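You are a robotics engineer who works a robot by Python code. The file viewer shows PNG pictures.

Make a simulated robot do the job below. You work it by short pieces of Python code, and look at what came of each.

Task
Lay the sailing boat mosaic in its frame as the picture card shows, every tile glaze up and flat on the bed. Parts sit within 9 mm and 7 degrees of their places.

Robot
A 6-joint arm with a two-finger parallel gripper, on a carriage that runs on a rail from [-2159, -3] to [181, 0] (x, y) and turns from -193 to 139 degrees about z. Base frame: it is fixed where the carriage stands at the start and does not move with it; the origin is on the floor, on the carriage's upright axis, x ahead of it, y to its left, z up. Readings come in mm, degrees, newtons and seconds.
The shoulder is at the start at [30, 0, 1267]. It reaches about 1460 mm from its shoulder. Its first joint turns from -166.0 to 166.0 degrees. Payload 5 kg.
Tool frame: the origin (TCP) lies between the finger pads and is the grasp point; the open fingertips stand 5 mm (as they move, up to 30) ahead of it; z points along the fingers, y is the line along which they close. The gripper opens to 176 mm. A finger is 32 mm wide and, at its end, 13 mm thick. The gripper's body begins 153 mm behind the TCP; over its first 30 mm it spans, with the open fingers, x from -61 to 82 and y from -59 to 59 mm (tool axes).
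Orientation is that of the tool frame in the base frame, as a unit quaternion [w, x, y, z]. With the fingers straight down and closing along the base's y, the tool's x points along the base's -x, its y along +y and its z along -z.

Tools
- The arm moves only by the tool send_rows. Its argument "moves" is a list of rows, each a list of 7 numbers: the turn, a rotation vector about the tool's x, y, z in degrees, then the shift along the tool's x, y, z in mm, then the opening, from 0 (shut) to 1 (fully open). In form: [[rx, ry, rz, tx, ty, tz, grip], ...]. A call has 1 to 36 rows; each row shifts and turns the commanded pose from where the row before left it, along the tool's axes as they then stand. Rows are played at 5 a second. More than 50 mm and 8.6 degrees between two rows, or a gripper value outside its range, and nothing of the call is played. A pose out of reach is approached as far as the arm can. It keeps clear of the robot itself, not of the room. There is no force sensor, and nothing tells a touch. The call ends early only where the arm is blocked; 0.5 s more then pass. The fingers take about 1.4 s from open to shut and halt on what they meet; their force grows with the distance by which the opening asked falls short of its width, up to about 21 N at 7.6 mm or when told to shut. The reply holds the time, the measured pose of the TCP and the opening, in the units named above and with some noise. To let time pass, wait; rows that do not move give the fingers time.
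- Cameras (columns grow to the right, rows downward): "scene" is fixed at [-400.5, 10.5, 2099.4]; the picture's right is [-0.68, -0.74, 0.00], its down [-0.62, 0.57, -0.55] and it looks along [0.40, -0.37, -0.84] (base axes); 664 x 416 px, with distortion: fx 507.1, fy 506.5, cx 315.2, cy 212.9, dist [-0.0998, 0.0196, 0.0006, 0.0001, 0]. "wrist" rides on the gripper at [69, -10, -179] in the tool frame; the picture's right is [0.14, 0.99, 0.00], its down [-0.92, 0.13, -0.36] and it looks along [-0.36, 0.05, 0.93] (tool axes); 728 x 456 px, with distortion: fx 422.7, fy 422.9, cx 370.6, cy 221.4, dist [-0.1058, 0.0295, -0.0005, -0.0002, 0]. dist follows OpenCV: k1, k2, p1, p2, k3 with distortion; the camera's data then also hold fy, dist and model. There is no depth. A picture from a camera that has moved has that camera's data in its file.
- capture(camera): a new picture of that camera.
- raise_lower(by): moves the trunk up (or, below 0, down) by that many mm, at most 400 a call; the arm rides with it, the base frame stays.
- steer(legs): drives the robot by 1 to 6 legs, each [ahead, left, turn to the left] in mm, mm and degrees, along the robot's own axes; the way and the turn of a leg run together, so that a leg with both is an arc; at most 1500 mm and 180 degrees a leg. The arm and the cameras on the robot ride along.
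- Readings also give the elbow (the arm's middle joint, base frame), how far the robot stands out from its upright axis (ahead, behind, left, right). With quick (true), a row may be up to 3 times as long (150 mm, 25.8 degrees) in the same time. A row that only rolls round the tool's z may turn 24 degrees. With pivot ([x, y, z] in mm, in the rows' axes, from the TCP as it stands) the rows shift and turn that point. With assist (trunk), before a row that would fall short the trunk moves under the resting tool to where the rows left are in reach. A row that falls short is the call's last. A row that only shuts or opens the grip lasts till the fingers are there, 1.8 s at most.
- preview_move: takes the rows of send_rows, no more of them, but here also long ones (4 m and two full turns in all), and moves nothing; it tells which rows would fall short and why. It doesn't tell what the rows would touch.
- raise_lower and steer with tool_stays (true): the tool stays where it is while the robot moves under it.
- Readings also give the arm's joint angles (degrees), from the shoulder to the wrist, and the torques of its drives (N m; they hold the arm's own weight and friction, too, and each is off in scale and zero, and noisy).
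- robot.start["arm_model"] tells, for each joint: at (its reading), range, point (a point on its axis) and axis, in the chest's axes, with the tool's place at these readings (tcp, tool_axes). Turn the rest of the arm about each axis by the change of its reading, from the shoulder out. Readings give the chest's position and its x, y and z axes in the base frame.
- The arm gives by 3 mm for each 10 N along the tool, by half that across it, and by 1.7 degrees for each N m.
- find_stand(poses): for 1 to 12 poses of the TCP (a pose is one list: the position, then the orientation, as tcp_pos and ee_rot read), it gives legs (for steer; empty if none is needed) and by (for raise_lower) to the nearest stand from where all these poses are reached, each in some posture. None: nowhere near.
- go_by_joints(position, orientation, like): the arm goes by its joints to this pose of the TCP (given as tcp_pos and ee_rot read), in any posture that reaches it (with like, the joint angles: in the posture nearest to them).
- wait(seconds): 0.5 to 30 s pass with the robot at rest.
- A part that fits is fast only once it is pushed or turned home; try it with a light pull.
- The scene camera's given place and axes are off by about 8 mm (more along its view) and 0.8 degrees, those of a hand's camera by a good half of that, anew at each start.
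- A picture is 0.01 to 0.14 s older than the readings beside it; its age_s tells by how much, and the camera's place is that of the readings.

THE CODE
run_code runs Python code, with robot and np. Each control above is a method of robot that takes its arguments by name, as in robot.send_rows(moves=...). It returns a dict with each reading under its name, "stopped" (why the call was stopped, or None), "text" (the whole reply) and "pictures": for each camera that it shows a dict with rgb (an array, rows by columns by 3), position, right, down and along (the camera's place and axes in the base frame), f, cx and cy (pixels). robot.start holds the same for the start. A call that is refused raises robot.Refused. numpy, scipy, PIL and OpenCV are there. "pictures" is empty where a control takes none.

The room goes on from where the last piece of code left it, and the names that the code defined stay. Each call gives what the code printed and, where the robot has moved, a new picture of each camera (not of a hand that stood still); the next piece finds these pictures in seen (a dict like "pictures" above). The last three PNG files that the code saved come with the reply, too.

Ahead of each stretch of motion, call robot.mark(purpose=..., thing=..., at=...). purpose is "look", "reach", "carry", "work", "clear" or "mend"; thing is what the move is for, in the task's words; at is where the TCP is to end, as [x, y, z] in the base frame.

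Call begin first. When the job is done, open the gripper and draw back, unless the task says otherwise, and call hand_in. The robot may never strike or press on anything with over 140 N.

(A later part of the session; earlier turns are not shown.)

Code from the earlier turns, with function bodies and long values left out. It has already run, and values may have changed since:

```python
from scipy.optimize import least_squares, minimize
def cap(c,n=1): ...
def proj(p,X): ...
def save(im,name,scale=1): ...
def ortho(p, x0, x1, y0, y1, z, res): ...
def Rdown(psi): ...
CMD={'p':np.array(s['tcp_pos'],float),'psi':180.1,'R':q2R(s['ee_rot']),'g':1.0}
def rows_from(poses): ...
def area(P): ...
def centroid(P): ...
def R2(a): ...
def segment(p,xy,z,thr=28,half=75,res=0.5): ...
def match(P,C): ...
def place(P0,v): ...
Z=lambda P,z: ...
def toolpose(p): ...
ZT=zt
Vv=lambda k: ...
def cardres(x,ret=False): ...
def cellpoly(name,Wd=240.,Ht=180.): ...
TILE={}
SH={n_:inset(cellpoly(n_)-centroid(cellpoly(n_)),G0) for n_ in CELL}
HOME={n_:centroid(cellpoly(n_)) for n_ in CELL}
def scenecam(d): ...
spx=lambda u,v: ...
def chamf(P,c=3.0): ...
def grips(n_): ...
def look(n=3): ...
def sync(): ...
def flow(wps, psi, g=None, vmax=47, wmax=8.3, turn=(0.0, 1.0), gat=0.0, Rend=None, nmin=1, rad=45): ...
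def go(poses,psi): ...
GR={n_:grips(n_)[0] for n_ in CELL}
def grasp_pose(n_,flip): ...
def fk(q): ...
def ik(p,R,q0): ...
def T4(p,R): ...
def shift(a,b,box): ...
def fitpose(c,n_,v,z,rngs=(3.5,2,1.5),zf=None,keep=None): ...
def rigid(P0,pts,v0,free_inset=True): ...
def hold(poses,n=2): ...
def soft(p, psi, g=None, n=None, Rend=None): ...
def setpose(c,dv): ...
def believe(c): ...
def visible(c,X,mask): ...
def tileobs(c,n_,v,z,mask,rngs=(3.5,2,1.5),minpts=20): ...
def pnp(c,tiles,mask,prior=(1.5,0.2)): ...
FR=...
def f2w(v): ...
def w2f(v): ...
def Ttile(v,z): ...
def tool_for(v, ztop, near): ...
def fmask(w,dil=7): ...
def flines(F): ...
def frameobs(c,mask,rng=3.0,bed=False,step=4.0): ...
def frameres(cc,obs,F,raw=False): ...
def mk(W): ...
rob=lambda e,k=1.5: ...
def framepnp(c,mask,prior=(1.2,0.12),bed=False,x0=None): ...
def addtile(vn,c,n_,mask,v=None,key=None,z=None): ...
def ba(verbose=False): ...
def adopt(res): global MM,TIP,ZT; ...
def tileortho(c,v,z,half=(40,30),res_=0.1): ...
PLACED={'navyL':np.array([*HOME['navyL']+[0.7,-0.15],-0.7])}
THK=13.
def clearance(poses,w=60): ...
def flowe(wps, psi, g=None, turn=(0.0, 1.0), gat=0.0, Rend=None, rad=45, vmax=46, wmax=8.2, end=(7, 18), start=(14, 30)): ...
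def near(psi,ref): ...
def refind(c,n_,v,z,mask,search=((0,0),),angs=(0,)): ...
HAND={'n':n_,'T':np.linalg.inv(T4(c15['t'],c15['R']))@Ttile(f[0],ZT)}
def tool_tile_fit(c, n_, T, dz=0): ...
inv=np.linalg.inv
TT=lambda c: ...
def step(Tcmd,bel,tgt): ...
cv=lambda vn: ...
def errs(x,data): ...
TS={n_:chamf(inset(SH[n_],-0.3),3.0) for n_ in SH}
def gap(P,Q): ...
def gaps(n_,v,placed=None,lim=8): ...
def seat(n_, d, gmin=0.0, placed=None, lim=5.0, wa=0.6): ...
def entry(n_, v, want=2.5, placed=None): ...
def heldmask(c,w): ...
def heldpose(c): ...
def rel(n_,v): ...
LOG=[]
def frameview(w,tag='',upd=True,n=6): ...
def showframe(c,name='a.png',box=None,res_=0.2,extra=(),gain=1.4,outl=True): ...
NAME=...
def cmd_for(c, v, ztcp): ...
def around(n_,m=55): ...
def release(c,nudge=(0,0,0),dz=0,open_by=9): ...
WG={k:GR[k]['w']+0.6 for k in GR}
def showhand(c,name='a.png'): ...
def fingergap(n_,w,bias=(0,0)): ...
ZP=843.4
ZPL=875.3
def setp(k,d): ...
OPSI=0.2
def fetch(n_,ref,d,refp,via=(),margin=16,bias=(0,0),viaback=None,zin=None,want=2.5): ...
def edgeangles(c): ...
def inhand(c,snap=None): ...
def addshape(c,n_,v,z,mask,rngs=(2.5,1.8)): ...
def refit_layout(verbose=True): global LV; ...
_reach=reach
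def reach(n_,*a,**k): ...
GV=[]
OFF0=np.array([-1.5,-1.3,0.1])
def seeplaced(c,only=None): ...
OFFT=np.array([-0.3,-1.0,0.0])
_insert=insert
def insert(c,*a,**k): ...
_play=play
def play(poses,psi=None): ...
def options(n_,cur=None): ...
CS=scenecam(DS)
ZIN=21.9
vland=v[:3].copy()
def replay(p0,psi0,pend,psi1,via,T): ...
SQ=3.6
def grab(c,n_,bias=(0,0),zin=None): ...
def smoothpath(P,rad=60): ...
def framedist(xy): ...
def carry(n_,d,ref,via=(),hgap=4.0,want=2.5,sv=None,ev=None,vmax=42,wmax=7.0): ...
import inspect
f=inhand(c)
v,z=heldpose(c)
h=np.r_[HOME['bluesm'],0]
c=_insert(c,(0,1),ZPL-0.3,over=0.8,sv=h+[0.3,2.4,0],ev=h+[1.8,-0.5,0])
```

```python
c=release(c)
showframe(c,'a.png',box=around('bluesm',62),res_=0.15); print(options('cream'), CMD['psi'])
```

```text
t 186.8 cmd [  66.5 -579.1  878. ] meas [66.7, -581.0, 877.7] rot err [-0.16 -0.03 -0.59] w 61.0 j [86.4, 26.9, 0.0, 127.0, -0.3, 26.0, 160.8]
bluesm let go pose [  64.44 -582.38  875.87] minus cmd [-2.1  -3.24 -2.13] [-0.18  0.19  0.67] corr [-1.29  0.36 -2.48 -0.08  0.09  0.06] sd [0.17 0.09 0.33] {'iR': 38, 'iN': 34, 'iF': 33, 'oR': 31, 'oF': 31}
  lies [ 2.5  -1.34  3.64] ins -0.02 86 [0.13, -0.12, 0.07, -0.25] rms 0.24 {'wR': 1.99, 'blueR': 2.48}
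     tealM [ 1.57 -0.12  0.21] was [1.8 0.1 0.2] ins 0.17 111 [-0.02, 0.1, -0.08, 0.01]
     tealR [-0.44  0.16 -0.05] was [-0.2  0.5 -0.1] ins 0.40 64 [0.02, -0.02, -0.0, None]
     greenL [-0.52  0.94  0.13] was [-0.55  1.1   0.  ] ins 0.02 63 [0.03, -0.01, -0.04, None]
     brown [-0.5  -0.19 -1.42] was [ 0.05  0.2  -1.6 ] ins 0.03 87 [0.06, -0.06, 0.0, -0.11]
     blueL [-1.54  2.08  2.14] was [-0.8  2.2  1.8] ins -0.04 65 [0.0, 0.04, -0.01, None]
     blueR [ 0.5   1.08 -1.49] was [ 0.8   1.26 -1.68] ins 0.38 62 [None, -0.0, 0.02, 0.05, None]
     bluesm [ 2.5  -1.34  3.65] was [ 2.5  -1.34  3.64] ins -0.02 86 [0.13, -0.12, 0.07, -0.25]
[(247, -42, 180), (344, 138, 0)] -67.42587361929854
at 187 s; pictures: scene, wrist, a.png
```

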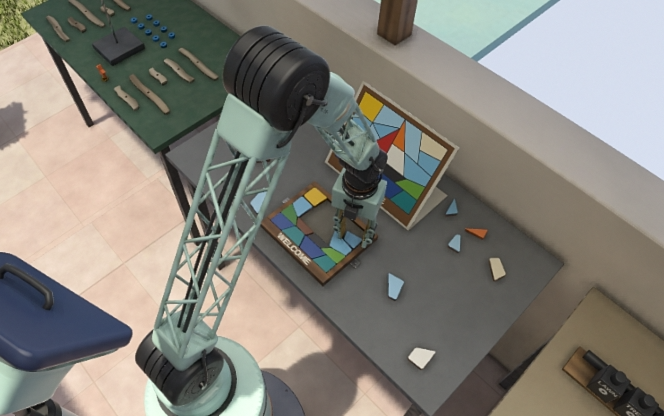

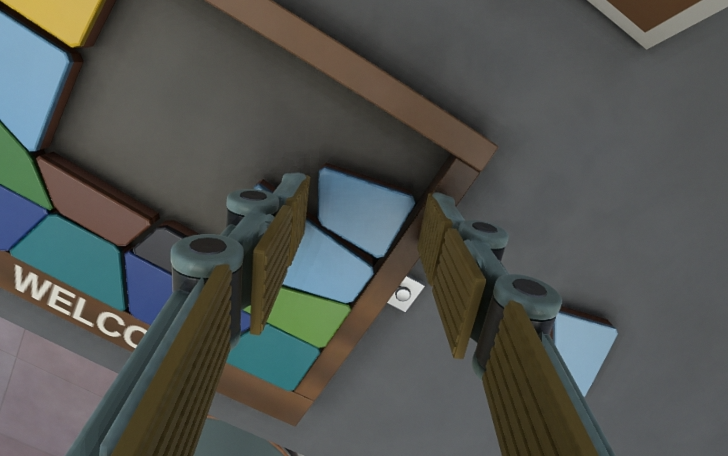

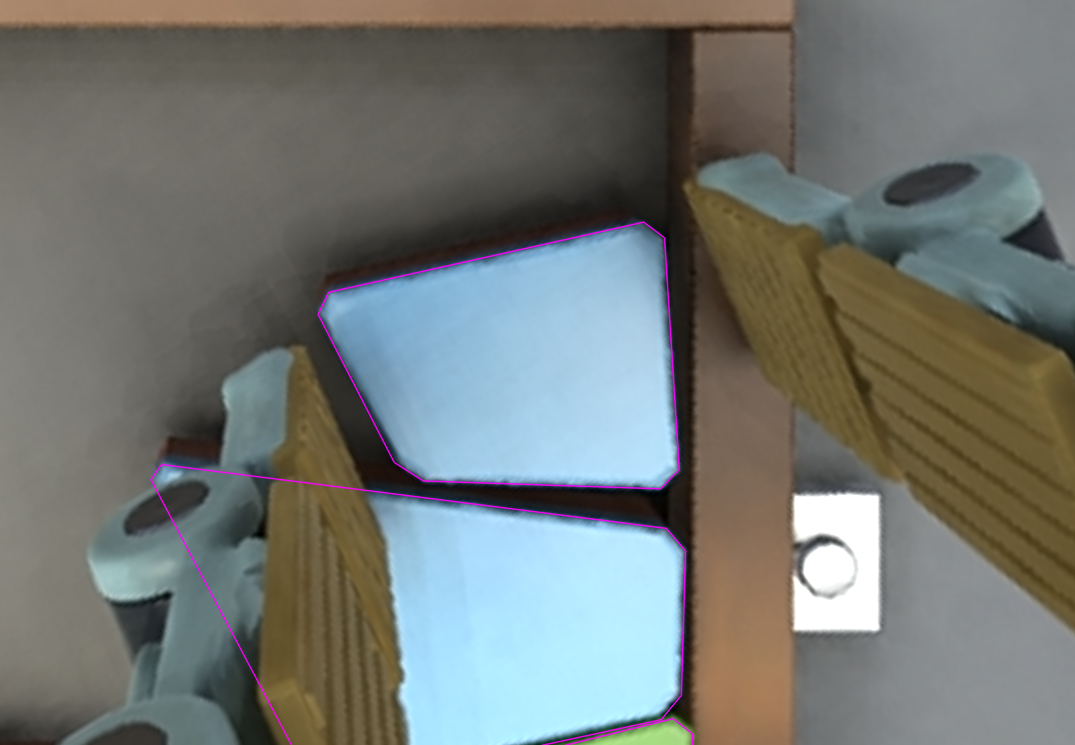

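```python
h=np.r_[HOME['cream'],0]
for dx in (0,10,20,30,40,50,60):
    for dy in (0,1,2):
        print(dx,dy,gaps('cream',h+[dx,dy,0]))
print(TS['cream'].round(1)+HOME['cream'].round(1)); print(GR['cream'],WG['cream']); print(OFF0,OFFT,OPSI,SQ)
for t,cc,p,R in LOG[-8:]: print(t,(cc['t']-p).round(1),cc['er'].round(2),round(cc['psi']))
```

```text
0 0 {'wR': 0.55, 'wF': 0.6, 'bluesm': -2.12}
0 1 {'wR': 0.55, 'wF': 1.6, 'bluesm': -3.1}
0 2 {'wR': 0.55, 'wF': 2.6, 'bluesm': -4.09}
10 0 {'wF': 0.6, 'bluesm': -0.16}
10 1 {'wF': 1.6, 'bluesm': -1.14}
10 2 {'wF': 2.6, 'bluesm': -2.11}
20 0 {'wF': 0.6, 'bluesm': 2.01}
20 1 {'wF': 1.6, 'bluesm': 1.03}
20 2 {'wF': 2.6, 'bluesm': 0.06}
30 0 {'wF': 0.6, 'bluesm': 4.18}
30 1 {'wF': 1.6, 'bluesm': 3.21}
30 2 {'wF': 2.6, 'bluesm': 2.23}
40 0 {'wF': 0.6, 'bluesm': 6.36}
40 1 {'wF': 1.6, 'bluesm': 5.38}
40 2 {'wF': 2.6, 'bluesm': 4.4}
50 0 {'wF': 0.6}
50 1 {'wF': 1.6, 'bluesm': 7.55}
50 2 {'wF': 2.6, 'bluesm': 6.58}
60 0 {'wF': 0.6}
60 1 {'wF': 1.6}
60 2 {'wF': 2.6}
[[ -64.1  -54.6]
 [ -68.2  -52.3]
 [-116.5  -59.9]
 [-119.5  -63.3]
 [-119.5  -86.5]
 [-116.5  -89.5]
 [ -51.8  -89.5]
 [ -50.   -86.7]]
{'edge': 2, 'w': np.float64(36.5), 'score': np.float64(10.5), 'off': np.float64(16.5), 'marg': np.float64(13.2), 'ctr': array([16.5 ,  2.48]), 'ang': np.float64(0.0), 'far': (np.float64(18.3), np.float64(18.3))} 37.1
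[-1.5 -1.3  0.1] [-0.3 -1.   0. ] 0.2 3.6
yellow let go [-2.7 -0.7 -0.5] [-0.07 -0.11  0.36] 263
blueR hover [-3.1 -1.   0.3] [-0.14  0.23  0.28] 174
blueR in [-2.6 -1.2  0.5] [-0.11 -0.01  0.36] 174
blueR let go [-3.1 -2.4  0.3] [0.06 0.11 0.4 ] 174
bluesm hover [-2.8 -2.1 -3.8] [-0.13  0.26  0.58] -66
bluesm hover2 [-2.8 -2.2 -3.7] [-0.13  0.22  0.6 ] -66
bluesm in [-2.2 -2.9 -2.4] [-0.21  0.23  0.63] -67
bluesm let go [-2.1 -3.2 -2.1] [-0.18  0.19  0.67] -67
at 187 s; pictures: none, as the robot has not moved
```

```python
def H(n_,d=(0,0,0)): return np.r_[HOME[n_],0]+np.array(d,float)
def pick(n_,ref,via=(),margin=16,bias=(0,0),zin=None):
    c=reach(n_,ref,via=via,margin=margin); fg=fingergap(n_,c['w'],bias); print('   finger room',fg); assert min(fg.values(),default=9)>2.5
    c=grab(c,n_,bias=bias,zin=zin); showhand(c)
    assert abs(c['w']-WG[n_])<2.0,'unexpected width'
    inhand(c); print(HAND['T'][:3,3].round(2)); return c
def path(c,steps,ez=None,n_hold=1):
    # steps: (pose relative to the place, TCP height) for the held tile
    n_=HAND['n']; c=dict(c); c['e']=c['e'].copy(); c['e'][2]=0.75*c['e'][2]+0.1 if ez is None else ez; ps=[]
    for d,z in steps: p,R,psi=cmd_for(c,H(n_,d),z); ps.append((p,R,CMD['g']))
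    r=play(hold(ps,n_hold),psi); print('   torques',r['joint torques'])
    c=frameview(r['grip_width'],n_+' in'); f=inhand(c); print('  in hand',f[0].round(2),f[2],len(f[1]),HAND['T'][:3,3].round(2)); v,z=heldpose(c); print('  held',rel(n_,v),'top',round(z,2),gaps(n_,v)); seeplaced(c)
    return c
OFF0=np.array([-2.2,-1.3,0.0]); OPSI=0.35
c=pick('cream',-42,via=[(-110,-650)],zin=21.7)
c=carry('cream',(-1,0),180,via=[(-120,-640)],sv=H('cream',(0.6,0.6,0)),ev=H('cream',(32,2,0)))
showframe(c,'b.png',box=(-135,20,-105,10),res_=0.15)
```

```text
cream psi -41.8 15 card clearance (np.float64(72.5), 'body', 12)
t 190.3 cmd [-295.6 -811.7  875.2] meas [-294.6, -814.2, 873.3] rot err [ 0.04  0.11 -0.46] w 52.9 j [111.7, 45.1, 0.0, 85.8, 0.0, 49.1, 109.6]
   cam minus cmd [-0.18 -4.85 -2.62]
   cream [-282.59 -823.77  138.29   -0.03] moved [-0.7 -1.9  0.1] 104 [-0.11, 0.15, -0.02, 0.1] rms 0.19
   finger room {}
t 191.8 cmd [-296.3 -811.3  853.3] meas [-294.3, -814.7, 851.4] rot err [ 0.04  0.11 -0.59] w 37.2 j [111.8, 46.3, 0.0, 86.4, 0.0, 47.4, 109.5]
   heights [853.6 853.6 851.4 852.1] -> top of tile 21.6 ahead of the TCP
   width 37.2 expected 37.1 fit [-1.04  0.83  0.09] ins -0.32 105 [-0.16, 0.26, -0.02, 0.18] rms 0.32 in hand [15.17 -2.42 21.68]
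   off flush -0.10 deg, off centre 0.09[15.17 -2.42 21.68]
seat [0.6 0.6 0. ] {'wR': 1.15, 'wF': 1.2, 'bluesm': -2.62} entry [32.  2.  0.] {'wF': 2.6, 'bluesm': 2.67}
41 psi 179.7 card clearance (np.float64(72.9), 'body', 0)
t 200.7 cmd [ 123.8 -608.5  882.1] meas [124.5, -607.8, 880.4] rot err [-0.11  0.23 -0.27] w 33.6 j [81.1, 28.5, 0.0, 122.6, -0.3, 29.0, -80.9]
Traceback (most recent call last):
  File "code92", line 16, in <module>
    c=carry('cream',(-1,0),180,via=[(-120,-640)],sv=H('cream',(0.6,0.6,0)),ev=H('cream',(32,2,0)))
  File "code85", line 49, in carry
    r=play(ps,psi); w=r['grip_width']; assert w>WG[n_]-SQ+1.0,'tile lost'
                                              ^^^^^^^^^^^^^^^
AssertionError: tile lost
at 201 s; pictures: scene, wrist, a.png
```

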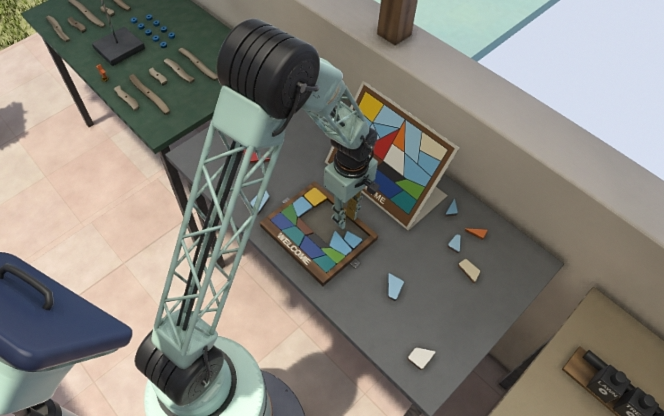

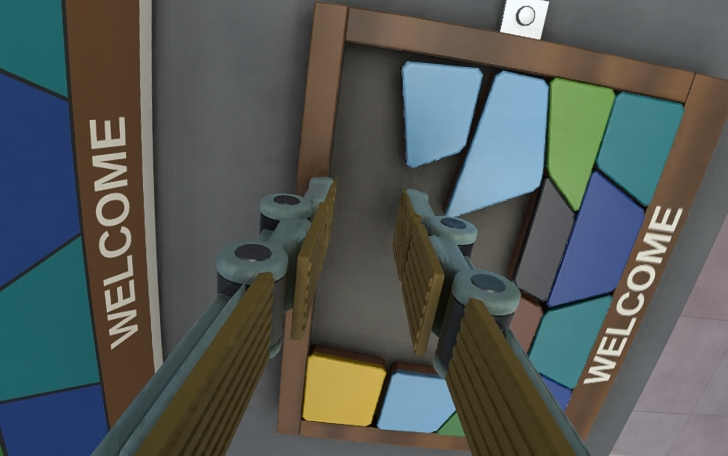

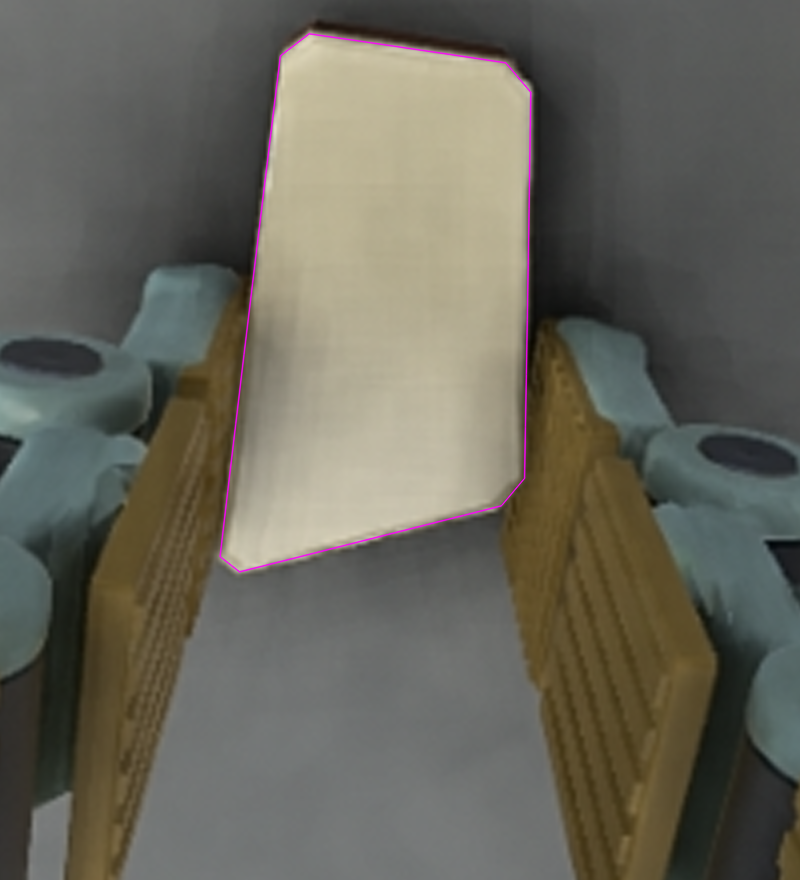

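```python
HAND['n']=None
for k,g in GR.items(): print(k,'w',g['w'],'ctr',np.round(g['ctr'],1),'ang',round(float(g['ang'])),'far',np.round(g['far'],1),'marg',g['marg'],'area',round(abs(area(TS[k]))))
print([ (n,round(cc['w'],1),round(cc['t'][2],1),round(cc['raw']['reply']['tcp_pos'][2],1)) for n,cc in GV])
print([ (n,np.round(cc['t'][:2]),round(cc['psi'])) for n,cc in GV])
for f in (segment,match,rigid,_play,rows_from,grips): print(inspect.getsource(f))
```

```text
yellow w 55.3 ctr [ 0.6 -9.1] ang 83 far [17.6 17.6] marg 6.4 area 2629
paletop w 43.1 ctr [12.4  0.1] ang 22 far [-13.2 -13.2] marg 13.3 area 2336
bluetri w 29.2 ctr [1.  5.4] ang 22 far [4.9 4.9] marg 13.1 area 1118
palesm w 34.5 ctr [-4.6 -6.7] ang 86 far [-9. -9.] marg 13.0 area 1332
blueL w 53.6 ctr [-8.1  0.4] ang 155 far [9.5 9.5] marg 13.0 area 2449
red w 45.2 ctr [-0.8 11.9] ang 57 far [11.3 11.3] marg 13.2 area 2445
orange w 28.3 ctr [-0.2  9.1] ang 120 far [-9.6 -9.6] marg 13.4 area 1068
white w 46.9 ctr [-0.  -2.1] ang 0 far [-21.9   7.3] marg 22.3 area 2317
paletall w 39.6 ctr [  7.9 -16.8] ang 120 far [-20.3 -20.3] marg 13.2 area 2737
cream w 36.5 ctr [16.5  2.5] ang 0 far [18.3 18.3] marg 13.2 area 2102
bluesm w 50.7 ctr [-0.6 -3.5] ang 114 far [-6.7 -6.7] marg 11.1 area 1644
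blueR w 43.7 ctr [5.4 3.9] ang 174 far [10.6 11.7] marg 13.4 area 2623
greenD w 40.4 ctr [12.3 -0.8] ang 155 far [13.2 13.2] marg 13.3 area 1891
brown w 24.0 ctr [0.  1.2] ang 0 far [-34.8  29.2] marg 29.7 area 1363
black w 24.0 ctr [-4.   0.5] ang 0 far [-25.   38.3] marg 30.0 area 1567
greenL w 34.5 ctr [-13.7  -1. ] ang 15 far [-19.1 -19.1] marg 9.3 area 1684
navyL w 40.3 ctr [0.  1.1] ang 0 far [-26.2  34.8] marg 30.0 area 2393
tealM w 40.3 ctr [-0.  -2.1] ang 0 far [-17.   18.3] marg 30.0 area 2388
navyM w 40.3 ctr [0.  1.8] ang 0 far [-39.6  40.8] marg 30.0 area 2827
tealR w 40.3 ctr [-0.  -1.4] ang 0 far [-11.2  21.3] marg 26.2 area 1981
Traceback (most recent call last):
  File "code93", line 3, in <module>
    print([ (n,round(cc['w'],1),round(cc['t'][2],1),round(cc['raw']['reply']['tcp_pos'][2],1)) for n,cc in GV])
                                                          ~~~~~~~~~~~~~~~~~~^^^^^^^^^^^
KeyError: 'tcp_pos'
at 201 s; pictures: none, as the robot has not moved
```

```python
S=dict(CS,rgb=cap('scene',8)['rgb'])
def unproj_scene(uv,z):
    o=least_squares(lambda x:proj(S,np.array([[x[0],x[1],z]]))[0]-uv,[-200,-780]); return o.x
xy=unproj_scene(np.array([469,270.]),ZT); print(xy)
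C,col=segment(S,xy,ZT,thr=40); b,alt=match(SH['cream'],C); print(b,alt, centroid(SH['cream']))
for k in ('palesm','orange','bluetri','paletop','white'):
    C2,_=segment(S,TILE[k][:2],ZT,thr=40); b2,_=match(SH[k],C2); print(k,b2[0].round(2),b2[1].round(1),TILE[k].round(1))
o=ortho(S,-350,50,-960,-660,ZT,0.4); save(o,'a.png')
```

```text
[-230.60858888 -758.93667846]
(np.float64(0.3294100995930754), array([-229.48722626, -763.64341565,  170.59330985,    0.80726349])) (np.float64(2.6471890645154432), array([-227.08550587, -764.72436002,   -9.65390781,    0.51131398])) [0.06634525 0.09651832]
palesm 0.37 [-146.2 -802.3  219.9    0.8] [-146.  -800.1  218.9]
orange 0.37 [-170.4 -883.   103.8    0.4] [-170.8 -883.1  103.7]
bluetri 0.27 [ -63.5 -892.5   82.1    0.6] [ -63.1 -892.6   81.8]
paletop 0.31 [-115.5 -565.7  289.9    1.3] [-112.9 -563.3  290.2]
white 0.39 [-298.5 -466.5   95.4    1.1] [-298.6 -463.9   95.4]
at 201 s; pictures: a.png
```

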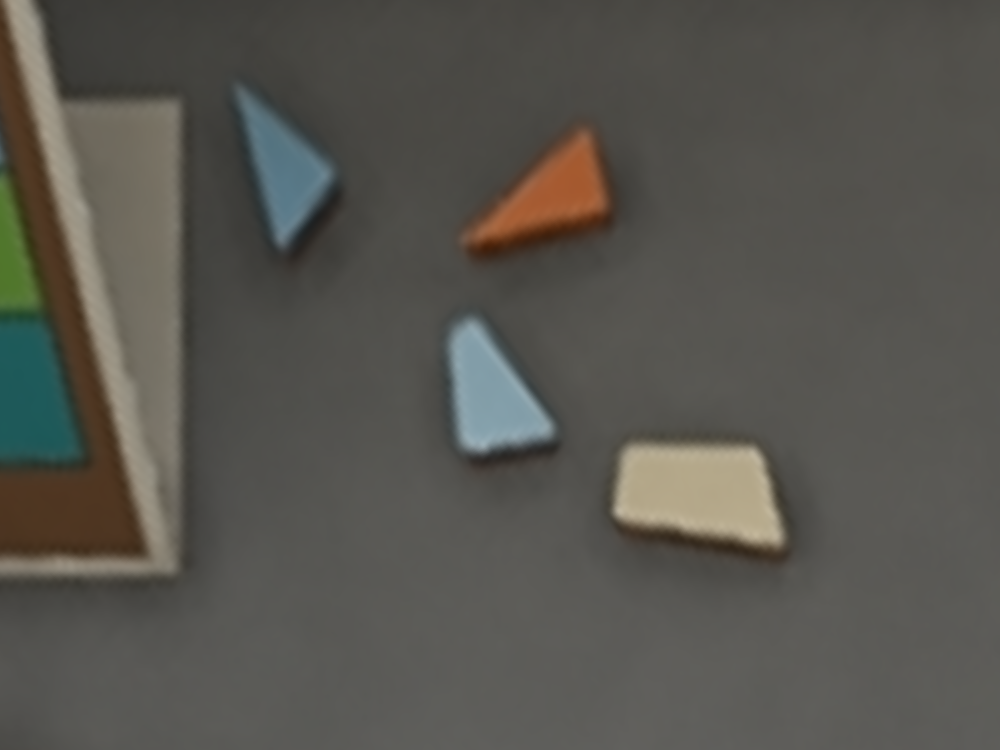

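```python
TILE['cream']=np.array([-229.5,-762.5,170.6])
c=frameview(33.6,'empty'); seeplaced(c)
print(options('cream'),CMD['psi'],fingergap('cream',53))
showframe(c,'a.png',res_=0.25)
for t,cc,p,R in LOG: print(t,(cc['t']-p).round(1),(toolpose(cc['raw'])[0]-p).round(1),cc['er'].round(2),round(cc['psi']))
```

```text
empty pose [ 121.97 -608.93  879.47] minus cmd [-1.82 -0.45 -2.61] [0.1  0.11 0.42] corr [-0.01  0.66 -0.58 -0.01 -0.03  0.28] sd [0.11 0.11 0.22] {'iL': 20, 'iR': 43, 'iN': 52, 'iF': 31, 'oL': 12, 'oR': 38, 'oN': 13, 'oF': 36}
     tealM [1.75 0.22 0.22] was [1.8 0.1 0.2] ins 0.18 104 [-0.06, 0.09, -0.14, 0.06]
     tealR [-0.24  0.44 -0.24] was [-0.2  0.5 -0.1] ins 0.20 94 [-0.07, 0.29, -0.24, 0.22]
     navyM [ 0.48  0.14 -0.3 ] was [0.7 0.5 0. ] ins 0.35 124 [-0.57, 0.26, -0.05, 0.22]
     greenL [-0.77  1.19 -0.07] was [-0.55  1.1   0.  ] ins 0.03 98 [0.01, -0.0, 0.03, -0.03]
     black [-0.98  0.81 -0.31] was [-1.45  1.25  0.3 ] ins 0.48 87 [0.01, -0.07, 0.01, -2.01]
     blueL [-1.24  2.19  1.34] was [-0.8  2.2  1.8] ins 0.02 73 [-0.35, 0.18, -0.07, 0.13]
     yellow [-1.8  -0.37  0.92] was [-1.39 -0.54  0.41] ins 0.08 111 [-0.12, 0.24, -0.09, 0.13]
     blueR [ 0.85  1.23 -1.49] was [ 0.8   1.26 -1.68] ins 0.14 112 [-0.28, -0.09, 0.19, -0.03, 0.09]
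     bluesm [ 2.49 -1.15  4.1 ] was [ 2.5  -1.34  3.64] ins -0.09 86 [0.09, -0.05, 0.03, -0.18]
[(180, 171, 0), (379, -9, 180)] 179.72689337124487 {}
tealM hover [-0.8 -0.1  0.1] [2.2 0.2 1.9] [-0.1   0.14  0.05] 180
tealM in [-2.3 -1.5  0. ] [-0.7 -2.2  1.9] [-0.05  0.2   0.22] 181
tealM let go [-0.4 -1.3 -0.1] [ 1.6 -1.5  0.3] [ 0.07  0.2  -0.05] 180
tealR hover [-0.7 -0.5 -0.1] [ 0.5 -0.5  0.2] [-0.16  0.1   0.25] 1
tealR in [-0.6 -2.8  0.7] [-0.  -3.5  1.8] [-0.16 -0.05  0.37] 0
tealR let go [-1.4 -2.3  0.1] [-0.6 -2.3 -0.5] [0.12 0.14 0.18] 0
navyM hover [-2.7 -2.2 -1.1] [-1.5 -2.3  0.4] [-0.02  0.2   0.31] 180
navyM in [-2.8 -2.8 -0.7] [-2.  -3.1  0.8] [-0.14  0.21  0.16] 180
navyM let go [-2.8 -1.3  1.2] [-2.6 -1.8  2.2] [0.23 0.01 0.22] 180
greenD hover [-0.5 -1.2 -0.2] [-0.6 -0.5  0.1] [ 0.05 -0.02  0.19] -25
greenD in [-1.6 -2.1  0.1] [ 0.4 -2.5  0.3] [-0.32 -0.02  0.23] -25
greenD let go [-2.2 -1.5  0.3] [-1.6 -2.2  1.6] [-0.15 -0.03  0.37] -24
greenL hover [-0.3 -2.   0.9] [ 0.4 -2.3  1.4] [ 0.19 -0.14  0.06] 15
greenL in [ 0.1 -2.6  1.1] [ 0.6 -1.   1.3] [-0.22 -0.09  0.42] 13
greenL let go [-0.3 -1.5  0.9] [ 0.2 -2.   1.3] [0.15 0.12 0.04] 13
black hover [-0.6 -1.4  0. ] [ 1.4 -2.6  0.5] [-0.03  0.01  0.36] 0
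black in [-1.1 -2.5  1.2] [-0.8 -3.3  2.5] [-0.12 -0.05  0.07] 0
black let go [-1.9 -2.2  1.1] [-2.2 -2.4  1.6] [-0.06  0.07  0.29] 0
brown hover [-2.7 -0.8  0.4] [-2.5 -1.3  1. ] [-0.19 -0.02  0.28] 180
brown in [-2.1 -1.7  0. ] [-1.4 -1.2  1.7] [-0.15  0.09  0.45] 180
brown let go [-2.  -2.  -0.1] [-1.4 -1.5  1.6] [-0.11  0.06  0.46] 180
blueL hover [-2.6 -1.4 -1.6] [-1.7 -2.   0.2] [-0.09 -0.1   0.27] 155
blueL in [-2.8 -2.4 -0.6] [-0.9 -1.9  1.2] [-0.22  0.09  0.5 ] 155
blueL let go [-2.  -1.6 -0.6] [-1.2 -2.1  0.1] [-0.2   0.04  0.49] 155
yellow hover [-3.1 -2.6 -1.2] [-1.9 -2.1 -0.9] [-0.04  0.13  0.25] 263
yellow in [-2.9 -0.9 -0. ] [-2.7 -0.1  0.7] [-0.18  0.26  0.26] 263
yellow let go [-2.7 -0.7 -0.5] [-1.5 -1.2 -0.8] [-0.07 -0.11  0.36] 263
blueR hover [-3.1 -1.   0.3] [-2.1 -1.7  2.2] [-0.14  0.23  0.28] 174
blueR in [-2.6 -1.2  0.5] [-3.  -1.5  1.8] [-0.11 -0.01  0.36] 174
blueR let go [-3.1 -2.4  0.3] [-2.3 -2.9  1.8] [0.06 0.11 0.4 ] 174
bluesm hover [-2.8 -2.1 -3.8] [-1.5 -2.8 -1.4] [-0.13  0.26  0.58] -66
bluesm hover2 [-2.8 -2.2 -3.7] [-1.5 -2.8 -1.4] [-0.13  0.22  0.6 ] -66
bluesm in [-2.2 -2.9 -2.4] [-1.  -3.4  0.3] [-0.21  0.23  0.63] -67
bluesm let go [-2.1 -3.2 -2.1] [-0.8 -3.6  0.4] [-0.18  0.19  0.67] -67
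empty [-1.8 -0.5 -2.6] [-1.8 -1.1 -2. ] [0.1  0.11 0.42] 180
at 201 s; pictures: a.png
```

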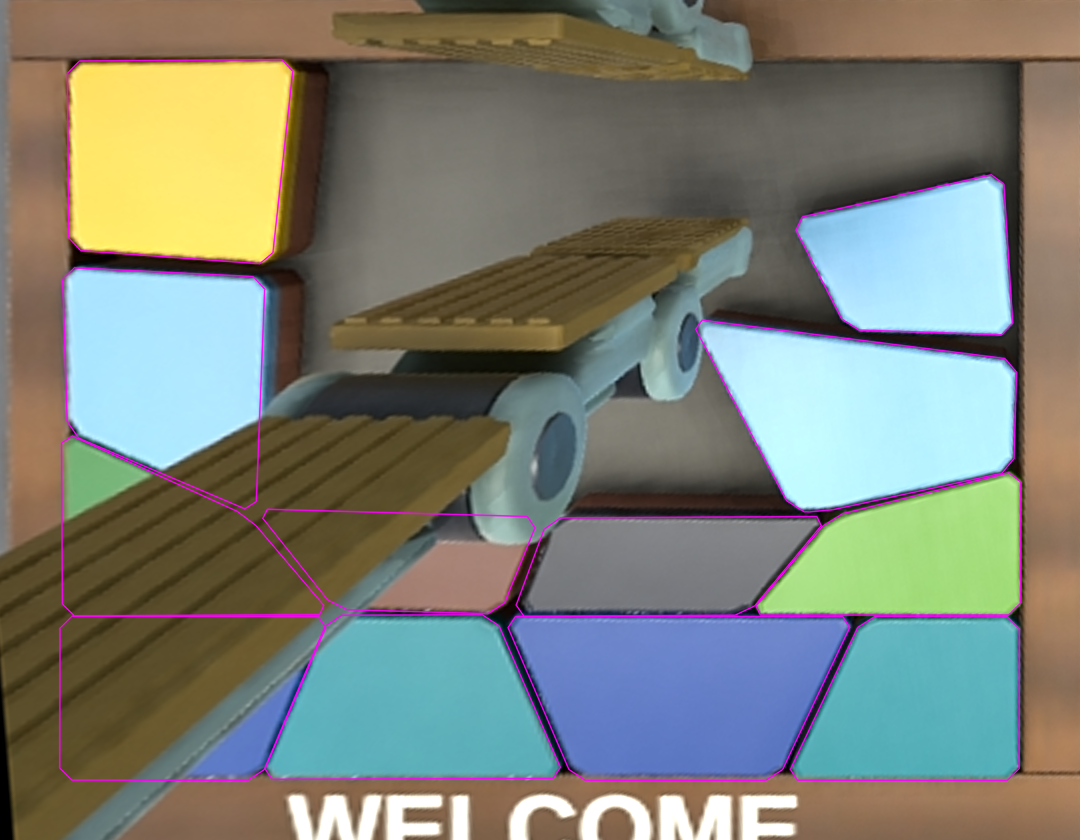

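```python
ZO=-2.0; PURP='reach'
OFF0=np.array([-1.8,-1.3,-2.3]); OFFT=np.array([-0.3,-2.0,-2.0]); OPSI=0.4
PLACED['bluesm']=H('bluesm',(2.5,-1.25,3.9))
SRC={}
SRC['_reach']=inspect.getsource(_reach).replace("purpose='reach'","purpose=PURP").replace('def reach','def _reach'); exec(SRC['_reach'],globals())
SRC['grab']=inspect.getsource(grab).replace("0.3*e[2]+0.2]","0.3*e[2]+0.7*ZO]").replace("CMD['p'][2]+0.3,CMD['p'][2]+0.3","CMD['p'][2]+ZO,CMD['p'][2]+ZO").replace("psi-=0.2","psi-=OPSI"); exec(SRC['grab'],globals())
PURP='mend'
c=pick('cream',171,via=[(-110,-640)],zin=21.7); PURP='reach'
c=carry('cream',(-1,0),0,via=[(-130,-650)],sv=H('cream',(0.6,0.6,0)),ev=H('cream',(33,2,0)))
showframe(c,'b.png',box=(-135,20,-105,10),res_=0.15)
```

```text
cream psi 170.6 14 card clearance (np.float64(77.7), 'fing', 4)
t 203.7 cmd [-245.9 -760.3  877.2] meas [-244.9, -764.0, 876.4] rot err [-0.12 -0.1  -0.57] w 53.3 j [109.8, 40.3, 0.0, 96.1, 0.0, 43.5, -100.9]
   cam minus cmd [ 0.37 -4.08  0.8 ]
   cream [-228.01 -762.56  170.5    -0.28] moved [ 1.5 -0.1 -0.1] 105 [-0.06, 0.15, -0.02, 0.05] rms 0.13
    also palesm [ 2.  -1.2  0.4] 83
    also paletop [-0.2 -0.9 -0.1] 114
   finger room {}
t 205.5 cmd [-244.8 -759.   853.9] meas [-244.1, -761.6, 853.5] rot err [ 0.12  0.1  -0.61] w 37.2 j [109.7, 41.5, 0.0, 97.2, -0.1, 41.2, -100.3]
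   heights [851.9 851.9 853.5 854.9 854.7] -> top of tile 22.4 ahead of the TCP
   width 37.2 expected 37.1 fit [-1.47 -0.16  0.26] ins -0.00 104 [-0.12, 0.2, -0.05, 0.14] rms 0.24 in hand [-15.08   2.09  22.35]
   off flush -0.24 deg, off centre -0.45[-15.09   2.1   22.35]
seat [0.6 0.6 0. ] {'wR': 1.15, 'wF': 1.2, 'bluesm': -2.62} entry [33.  2.  0.] {'wF': 2.6, 'bluesm': 3.01}
34 psi -0.5 card clearance (np.float64(68.7), 'tip', 17)
t 212.4 cmd [ 122.4 -608.8  885.1] meas [119.9, -610.1, 884.5] rot err [ 0.11 -0.   -0.81] w 37.2 j [81.6, 28.2, 0.0, 122.4, 0.1, 29.4, 98.0]
cream hover pose [ 119.01 -611.09  884.43] minus cmd [-3.4  -2.26 -0.62] [ 0.   -0.07  0.88] corr [ 0.19  0.35 -0.4  -0.02 -0.01  0.15] sd [0.29 0.12 0.27] {'iR': 21, 'iN': 40, 'iF': 25, 'oR': 24, 'oF': 29}
   off flush -0.04 deg, off centre -0.65  in hand [ 0.28  0.25 -0.2  -0.14] [-0.06, 0.32, -0.09, 0.16] 105
  held [30.77  1.18  0.28] top 862.06 {'wF': 1.64, 'bluesm': 3.44}
     tealM [1.8  0.58 0.07] was [1.8 0.1 0.2] ins 0.25 71 [0.01, -0.06, -0.03, None]
     tealR [-0.1   0.72 -0.27] was [-0.2  0.5 -0.1] ins 0.25 94 [-0.11, 0.23, -0.21, 0.26]
     navyM [ 0.67  0.46 -0.49] was [0.7 0.5 0. ] ins 0.26 124 [-0.71, 0.19, -0.05, 0.26]
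     greenL [-0.6   1.48 -0.04] was [-0.55  1.1   0.  ] ins 0.03 91 [-0.01, -0.04, 0.01, -0.11]
     black [-2.03  0.98  0.15] was [-1.45  1.25  0.3 ] ins 0.74 94 [0.12, -0.32, -0.0, -0.48]
     brown [-0.32  0.45 -1.65] was [ 0.05  0.2  -1.6 ] ins 0.22 61 [0.02, -0.0, -0.01, None]
at 212 s; pictures: scene, wrist, a.png, b.png
```

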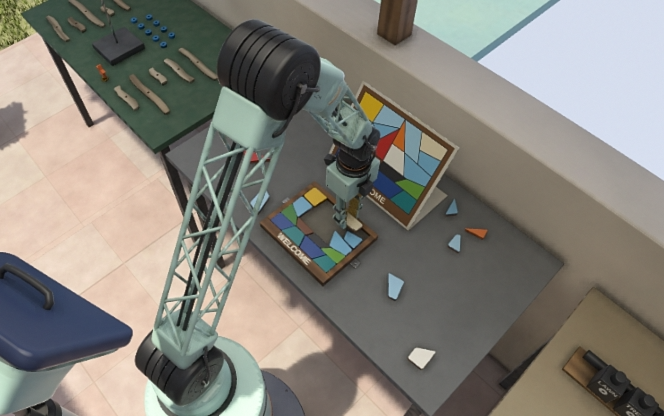

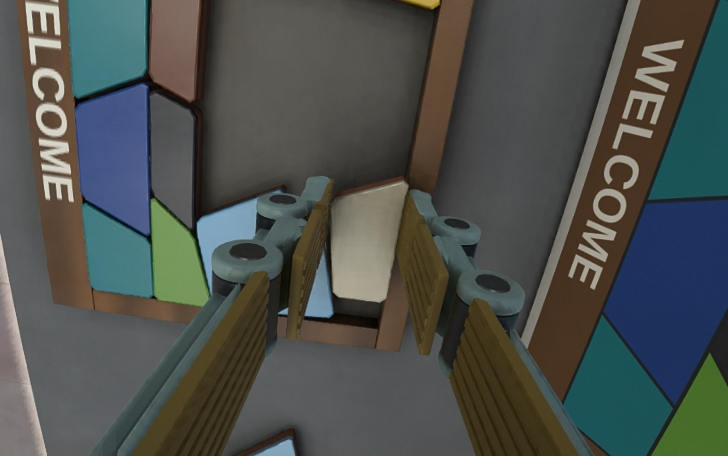

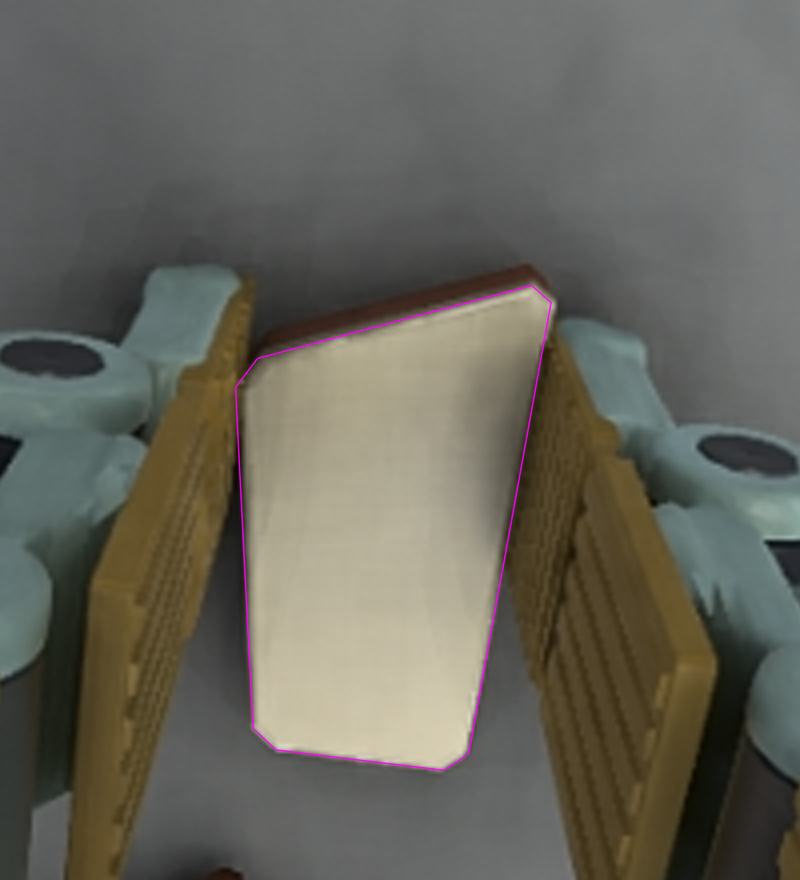

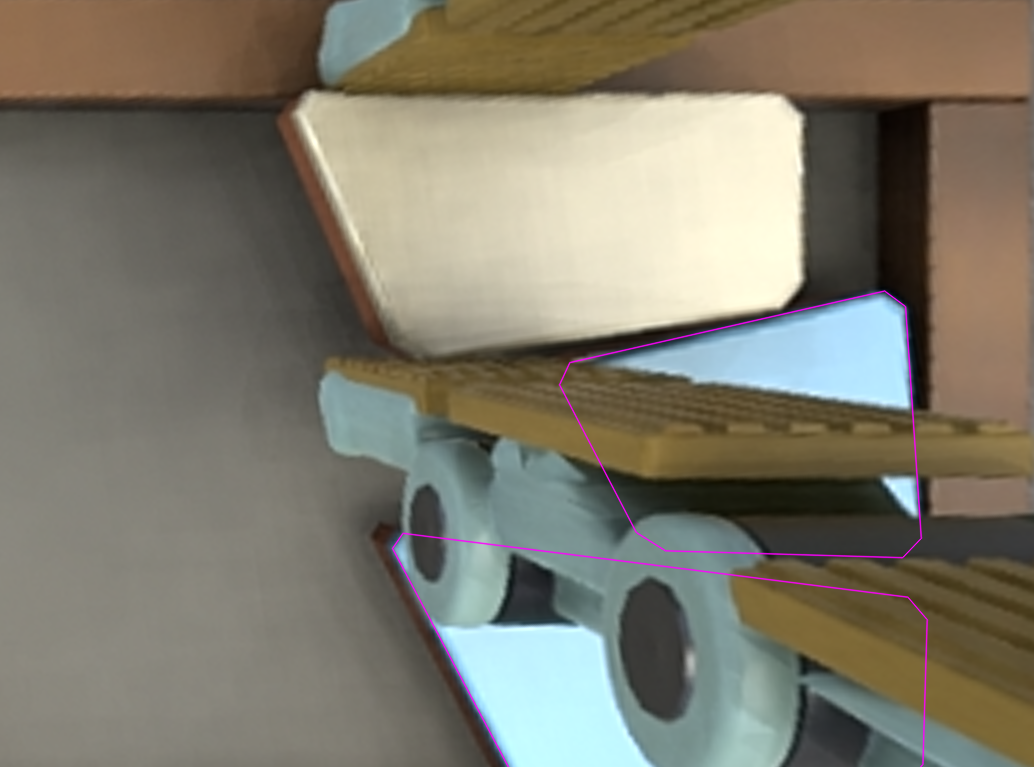

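```python
robot.mark(purpose='carry',thing=NAME['cream'],at=[89.0,-611.0,875.3])
z=875.4
c=path(c,[((31,2.0,0),882.5),((30.5,2.3,0),878),((28,2.3,0),z+0.3),((21,2.3,0),z),((12,2.3,0),z),((5,2.0,0),z),((2.0,1.4,0),z),((1.0,0.9,0),z)],ez=-0.6)
showframe(c,'b.png',box=(-135,20,-105,10),res_=0.15)
```

```text
t 214.3 cmd [  92.7 -609.3  876. ] meas [92.5, -610.3, 875.0] rot err [ 0.    0.   -0.52] w 37.2 j [84.2, 28.8, 0.0, 123.1, 0.0, 28.2, 96.0]
   torques [1.08, -50.01, -1.05, -20.49, -0.05, 0.76, 0.81]
cream in pose [  91.3  -611.39  874.65] minus cmd [-1.35 -2.12 -1.35] [-0.02  0.03  0.66] corr [-1.26  1.56 -1.05 -0.03  0.03  0.08] sd [0.28 0.12 0.29] {'iR': 16, 'iN': 33, 'iF': 20, 'oR': 30, 'oF': 22}
   off flush -0.20 deg, off centre -0.57  in hand [-0.1  -0.12  0.15 -0.04] [-0.08, 0.29, -0.1, 0.23] 104 [-14.91   1.96  22.35]
  held [ 2.91  0.96 -0.06] top 852.3 {'wR': 3.44, 'wF': 1.53, 'bluesm': -2.65}
     tealR [ 0.33  0.6  -0.3 ] was [-0.2  0.5 -0.1] ins 0.26 94 [-0.07, 0.14, -0.23, 0.22]
     navyM [ 0.96  0.4  -0.36] was [0.7 0.5 0. ] ins 0.24 124 [-0.71, 0.17, -0.06, 0.34]
     greenL [-0.26  1.34 -0.06] was [-0.55  1.1   0.  ] ins 0.04 98 [-0.01, -0.04, -0.06, 0.06]
     black [-1.88  0.91  0.25] was [-1.45  1.25  0.3 ] ins 0.71 94 [0.12, -0.39, 0.13, -0.53]
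     blueR [ 1.61  1.3  -1.79] was [ 0.8   1.26 -1.68] ins 0.20 71 [-0.35, -0.0, None, 0.06, 0.02]
at 214 s; pictures: scene, wrist, b.png
```

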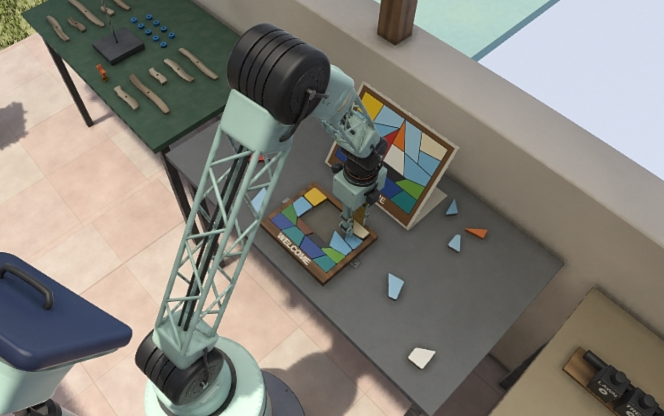

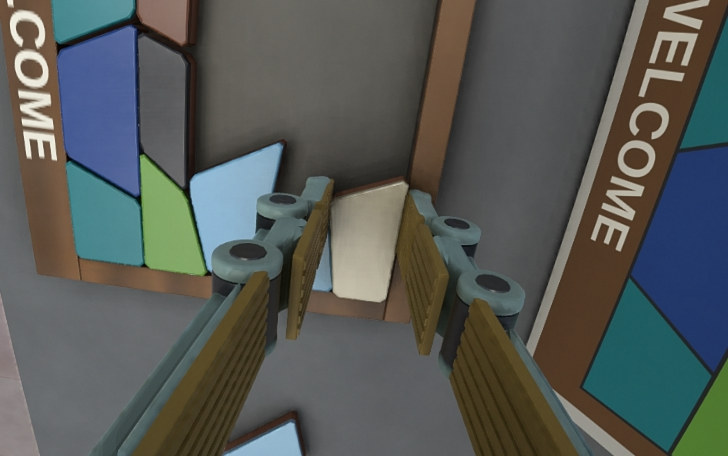

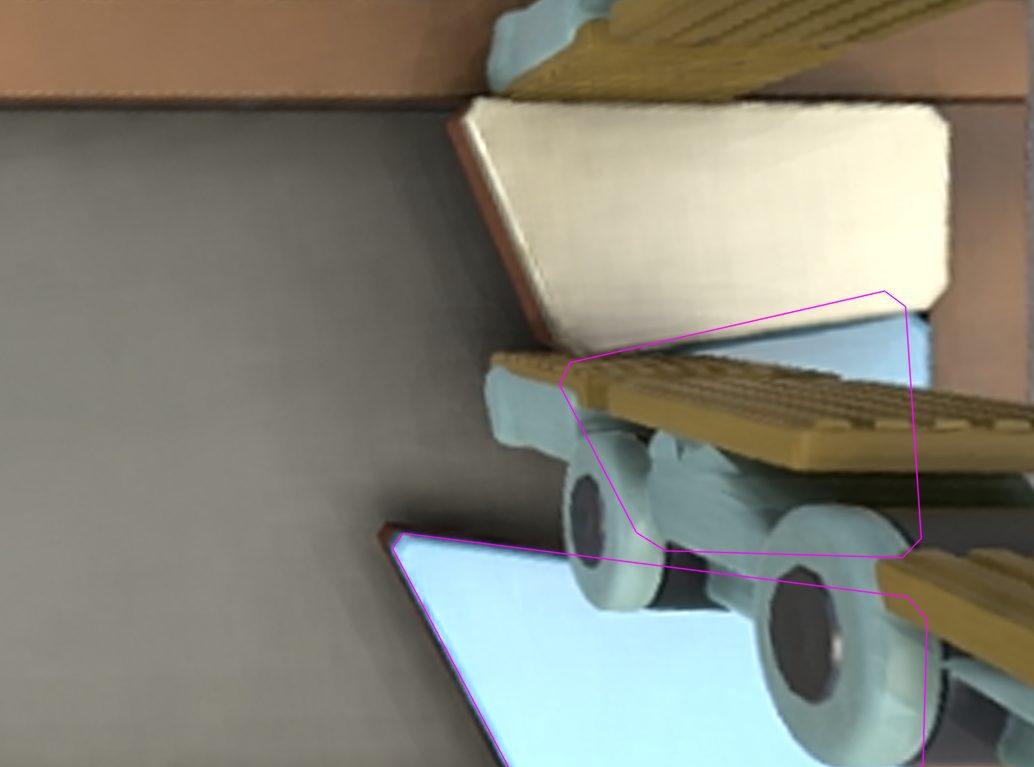

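```python
setp('bluesm',(-0.4,1.5,0))
c=release(c,nudge=(-1.6,0,0),open_by=5)
showframe(c,'b.png',box=(-135,20,-105,10),res_=0.15); print(options('paletall'),CMD['psi'])
```

```text
t 215.6 cmd [  91.1 -609.3  876. ] meas [89.8, -609.2, 875.3] rot err [ 0.    0.   -0.52] w 42.4 j [84.4, 28.7, 0.0, 123.2, 0.0, 28.1, 95.8]
cream let go pose [  88.1  -610.67  874.77] minus cmd [-2.95 -1.39 -1.23] [-0.12 -0.    0.63] corr [ 0.21 -0.28 -2.23 -0.07  0.01  0.1 ] sd [0.25 0.11 0.28] {'iR': 19, 'iN': 33, 'iF': 27, 'oR': 30, 'oF': 22}
  lies [ 0.18  1.11 -0.65] ins 0.07 104 [-0.12, 0.19, -0.04, 0.13] rms 0.18 {'wR': 0.58, 'wF': 1.32, 'bluesm': 1.17}
     tealR [ 0.07  0.67 -0.24] was [-0.2  0.5 -0.1] ins 0.27 94 [-0.13, 0.13, -0.19, 0.24]
     navyM [ 0.74  0.46 -0.43] was [0.7 0.5 0. ] ins 0.21 124 [-0.75, 0.17, -0.06, 0.2]
     greenL [-0.41  1.43 -0.18] was [-0.55  1.1   0.  ] ins 0.11 89 [-0.02, -0.03, -0.01, 0.02]
     black [-2.11  0.94  0.24] was [-1.45  1.25  0.3 ] ins 0.73 94 [0.12, -0.45, 0.12, -0.53]
     blueR [ 1.41  1.41 -1.87] was [ 0.8   1.26 -1.68] ins 0.23 68 [-0.16, 0.01, None, -0.02, 0.01]
     cream [ 0.18  1.11 -0.65] was [ 0.18  1.11 -0.65] ins 0.07 104 [-0.12, 0.19, -0.04, 0.13]
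[(280, 109, -60), (460, 289, 120)] -0.7507665231489341
at 216 s; pictures: scene, wrist, b.png
```

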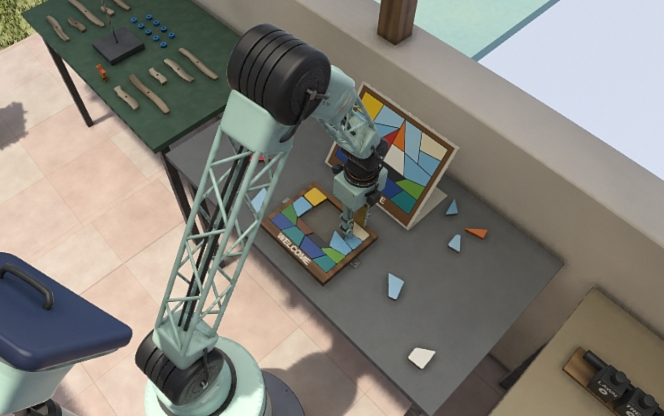

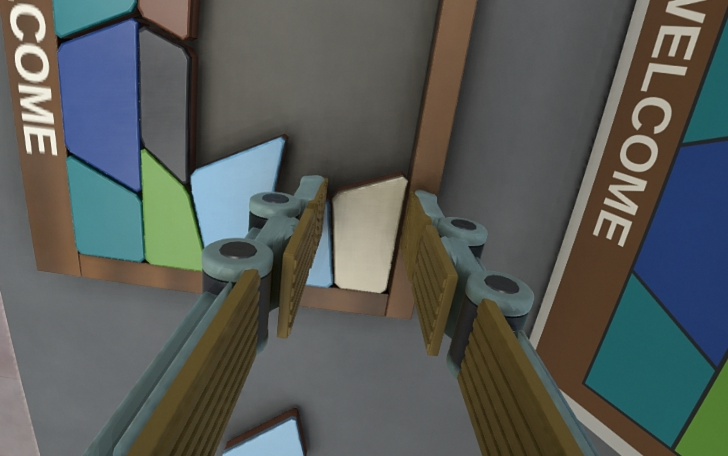

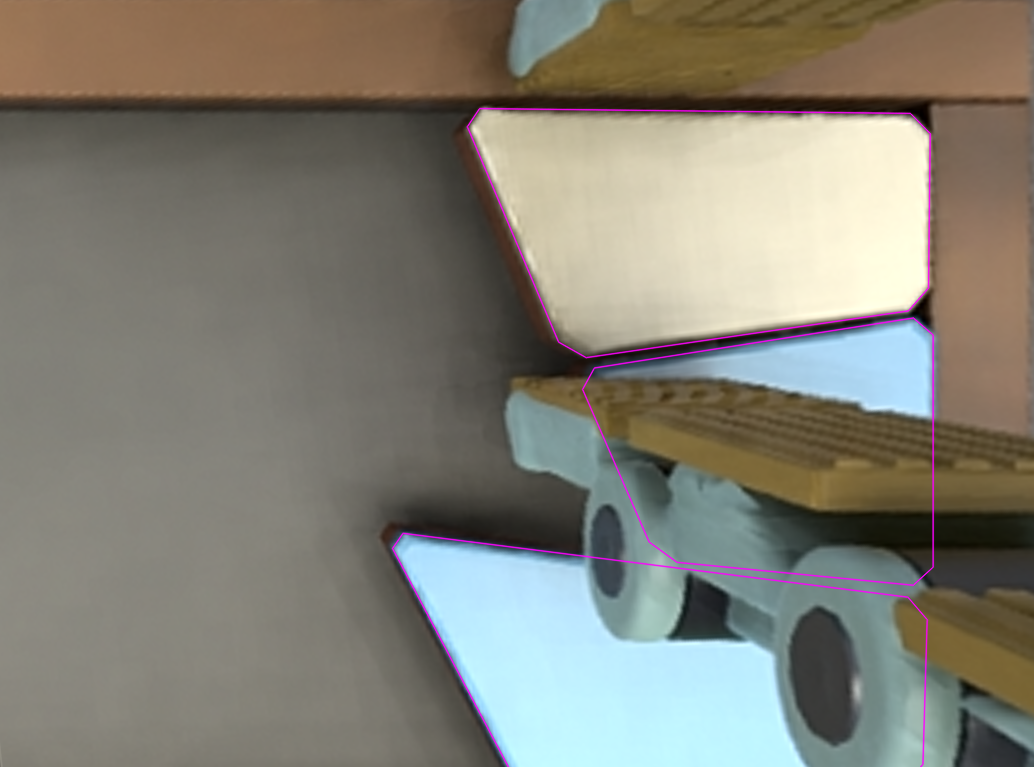

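```python
setp('blueR',(0.95,1.25,-1.65))
n='paletall'; print((TS[n]+HOME[n]).round(1)); print(place(TS['blueR'],PLACED['blueR']).round(1)); print(gaps('blueR',PLACED['blueR']))
def best_entry(n,dx=None,th=None,lim=12,alim=8,placed=None,want=4,x0=(0,0,0)):
    ks=[k for k,x in gaps(n,H(n,x0),placed,None).items() if x<30]
    con=lambda x:np.array([gaps(n,H(n,x[:3]),placed,None).get(k,30) for k in ks])-x[3]
    b=[(x0[0]-lim,x0[0]+lim) if dx is None else (dx,dx),(x0[1]-lim,x0[1]+lim),(-alim,alim) if th is None else (th,th),(-5,want)]
    o=minimize(lambda x:-x[3]+0.001*x[:2]@x[:2]+0.004*x[2]**2,[x0[0] if dx is None else dx,x0[1],x0[2] if th is None else th,0],constraints=[{'type':'ineq','fun':con}],bounds=b,method='SLSQP')
    return o.x.round(2),gaps(n,H(n,o.x[:3]),placed)
print(gaps(n,H(n)))
for dx in (1,3,6,10,15,20,25,30,35,40,45): print(best_entry(n,dx))
print(fingergap(n,56),TILE[n])
```

```text
[[-35.5 -29.1]
 [-39.9 -26.2]
 [-74.  -22.9]
 [-75.8 -25.4]
 [-49.  -86.8]
 [-44.8 -89.5]
 [ -4.1 -89.5]
 [ -2.6 -86.9]]
[[ -61.4   20.1]
 [ -65.8   22.8]
 [ -67.    22.8]
 [ -73.    22.3]
 [-115.2   13.2]
 [-118.2    9.5]
 [-118.9  -12.1]
 [-116.   -15.5]
 [ -40.2  -25.1]
 [ -38.7  -22.8]]
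{'wR': 1.19, 'greenL': 0.35, 'black': 1.19, 'bluesm': 0.85}
{'wF': 0.6, 'blueR': 1.1, 'bluesm': 0.77, 'cream': 0.32}
(array([1. , 0.2, 0. , 0.8]), {'wF': 0.8, 'blueR': 0.8, 'bluesm': 1.77, 'cream': 1.31})
(array([3.  , 0.25, 1.72, 0.73]), {'wF': 0.73, 'blueR': 0.73, 'bluesm': 2.3, 'cream': 2.72})
(array([6.  , 0.42, 4.89, 0.76]), {'wF': 0.76, 'blueR': 0.76, 'bluesm': 2.73, 'cream': 4.57})
(array([10.  ,  0.68,  8.  ,  0.97]), {'wF': 0.97, 'blueR': 0.97, 'bluesm': 4.22, 'cream': 7.12})
(array([15.  ,  0.79,  8.  ,  1.07]), {'wF': 1.07, 'blueR': 1.07})
(array([20.  ,  0.9 ,  8.  ,  1.18]), {'wF': 1.18, 'blueR': 1.18})
(array([25.  ,  1.01,  8.  ,  1.29]), {'wF': 1.29, 'blueR': 1.29})
(array([30.  ,  1.12,  8.  ,  1.4 ]), {'wF': 1.4, 'blueR': 1.4})
(array([35.  , -0.54,  0.  ,  0.06]), {'wF': 0.06, 'blueR': 0.06})
(array([40.  ,  2.07,  0.  ,  2.67]), {'wF': 2.67, 'blueR': 2.67})
(array([45. ,  3.4,  0. ,  4. ]), {'wF': 4.0, 'blueR': 7.55})
{} [ 364.76002792 -479.16146228  169.8076009 ]
at 216 s; pictures: none, as the robot has not moved
```

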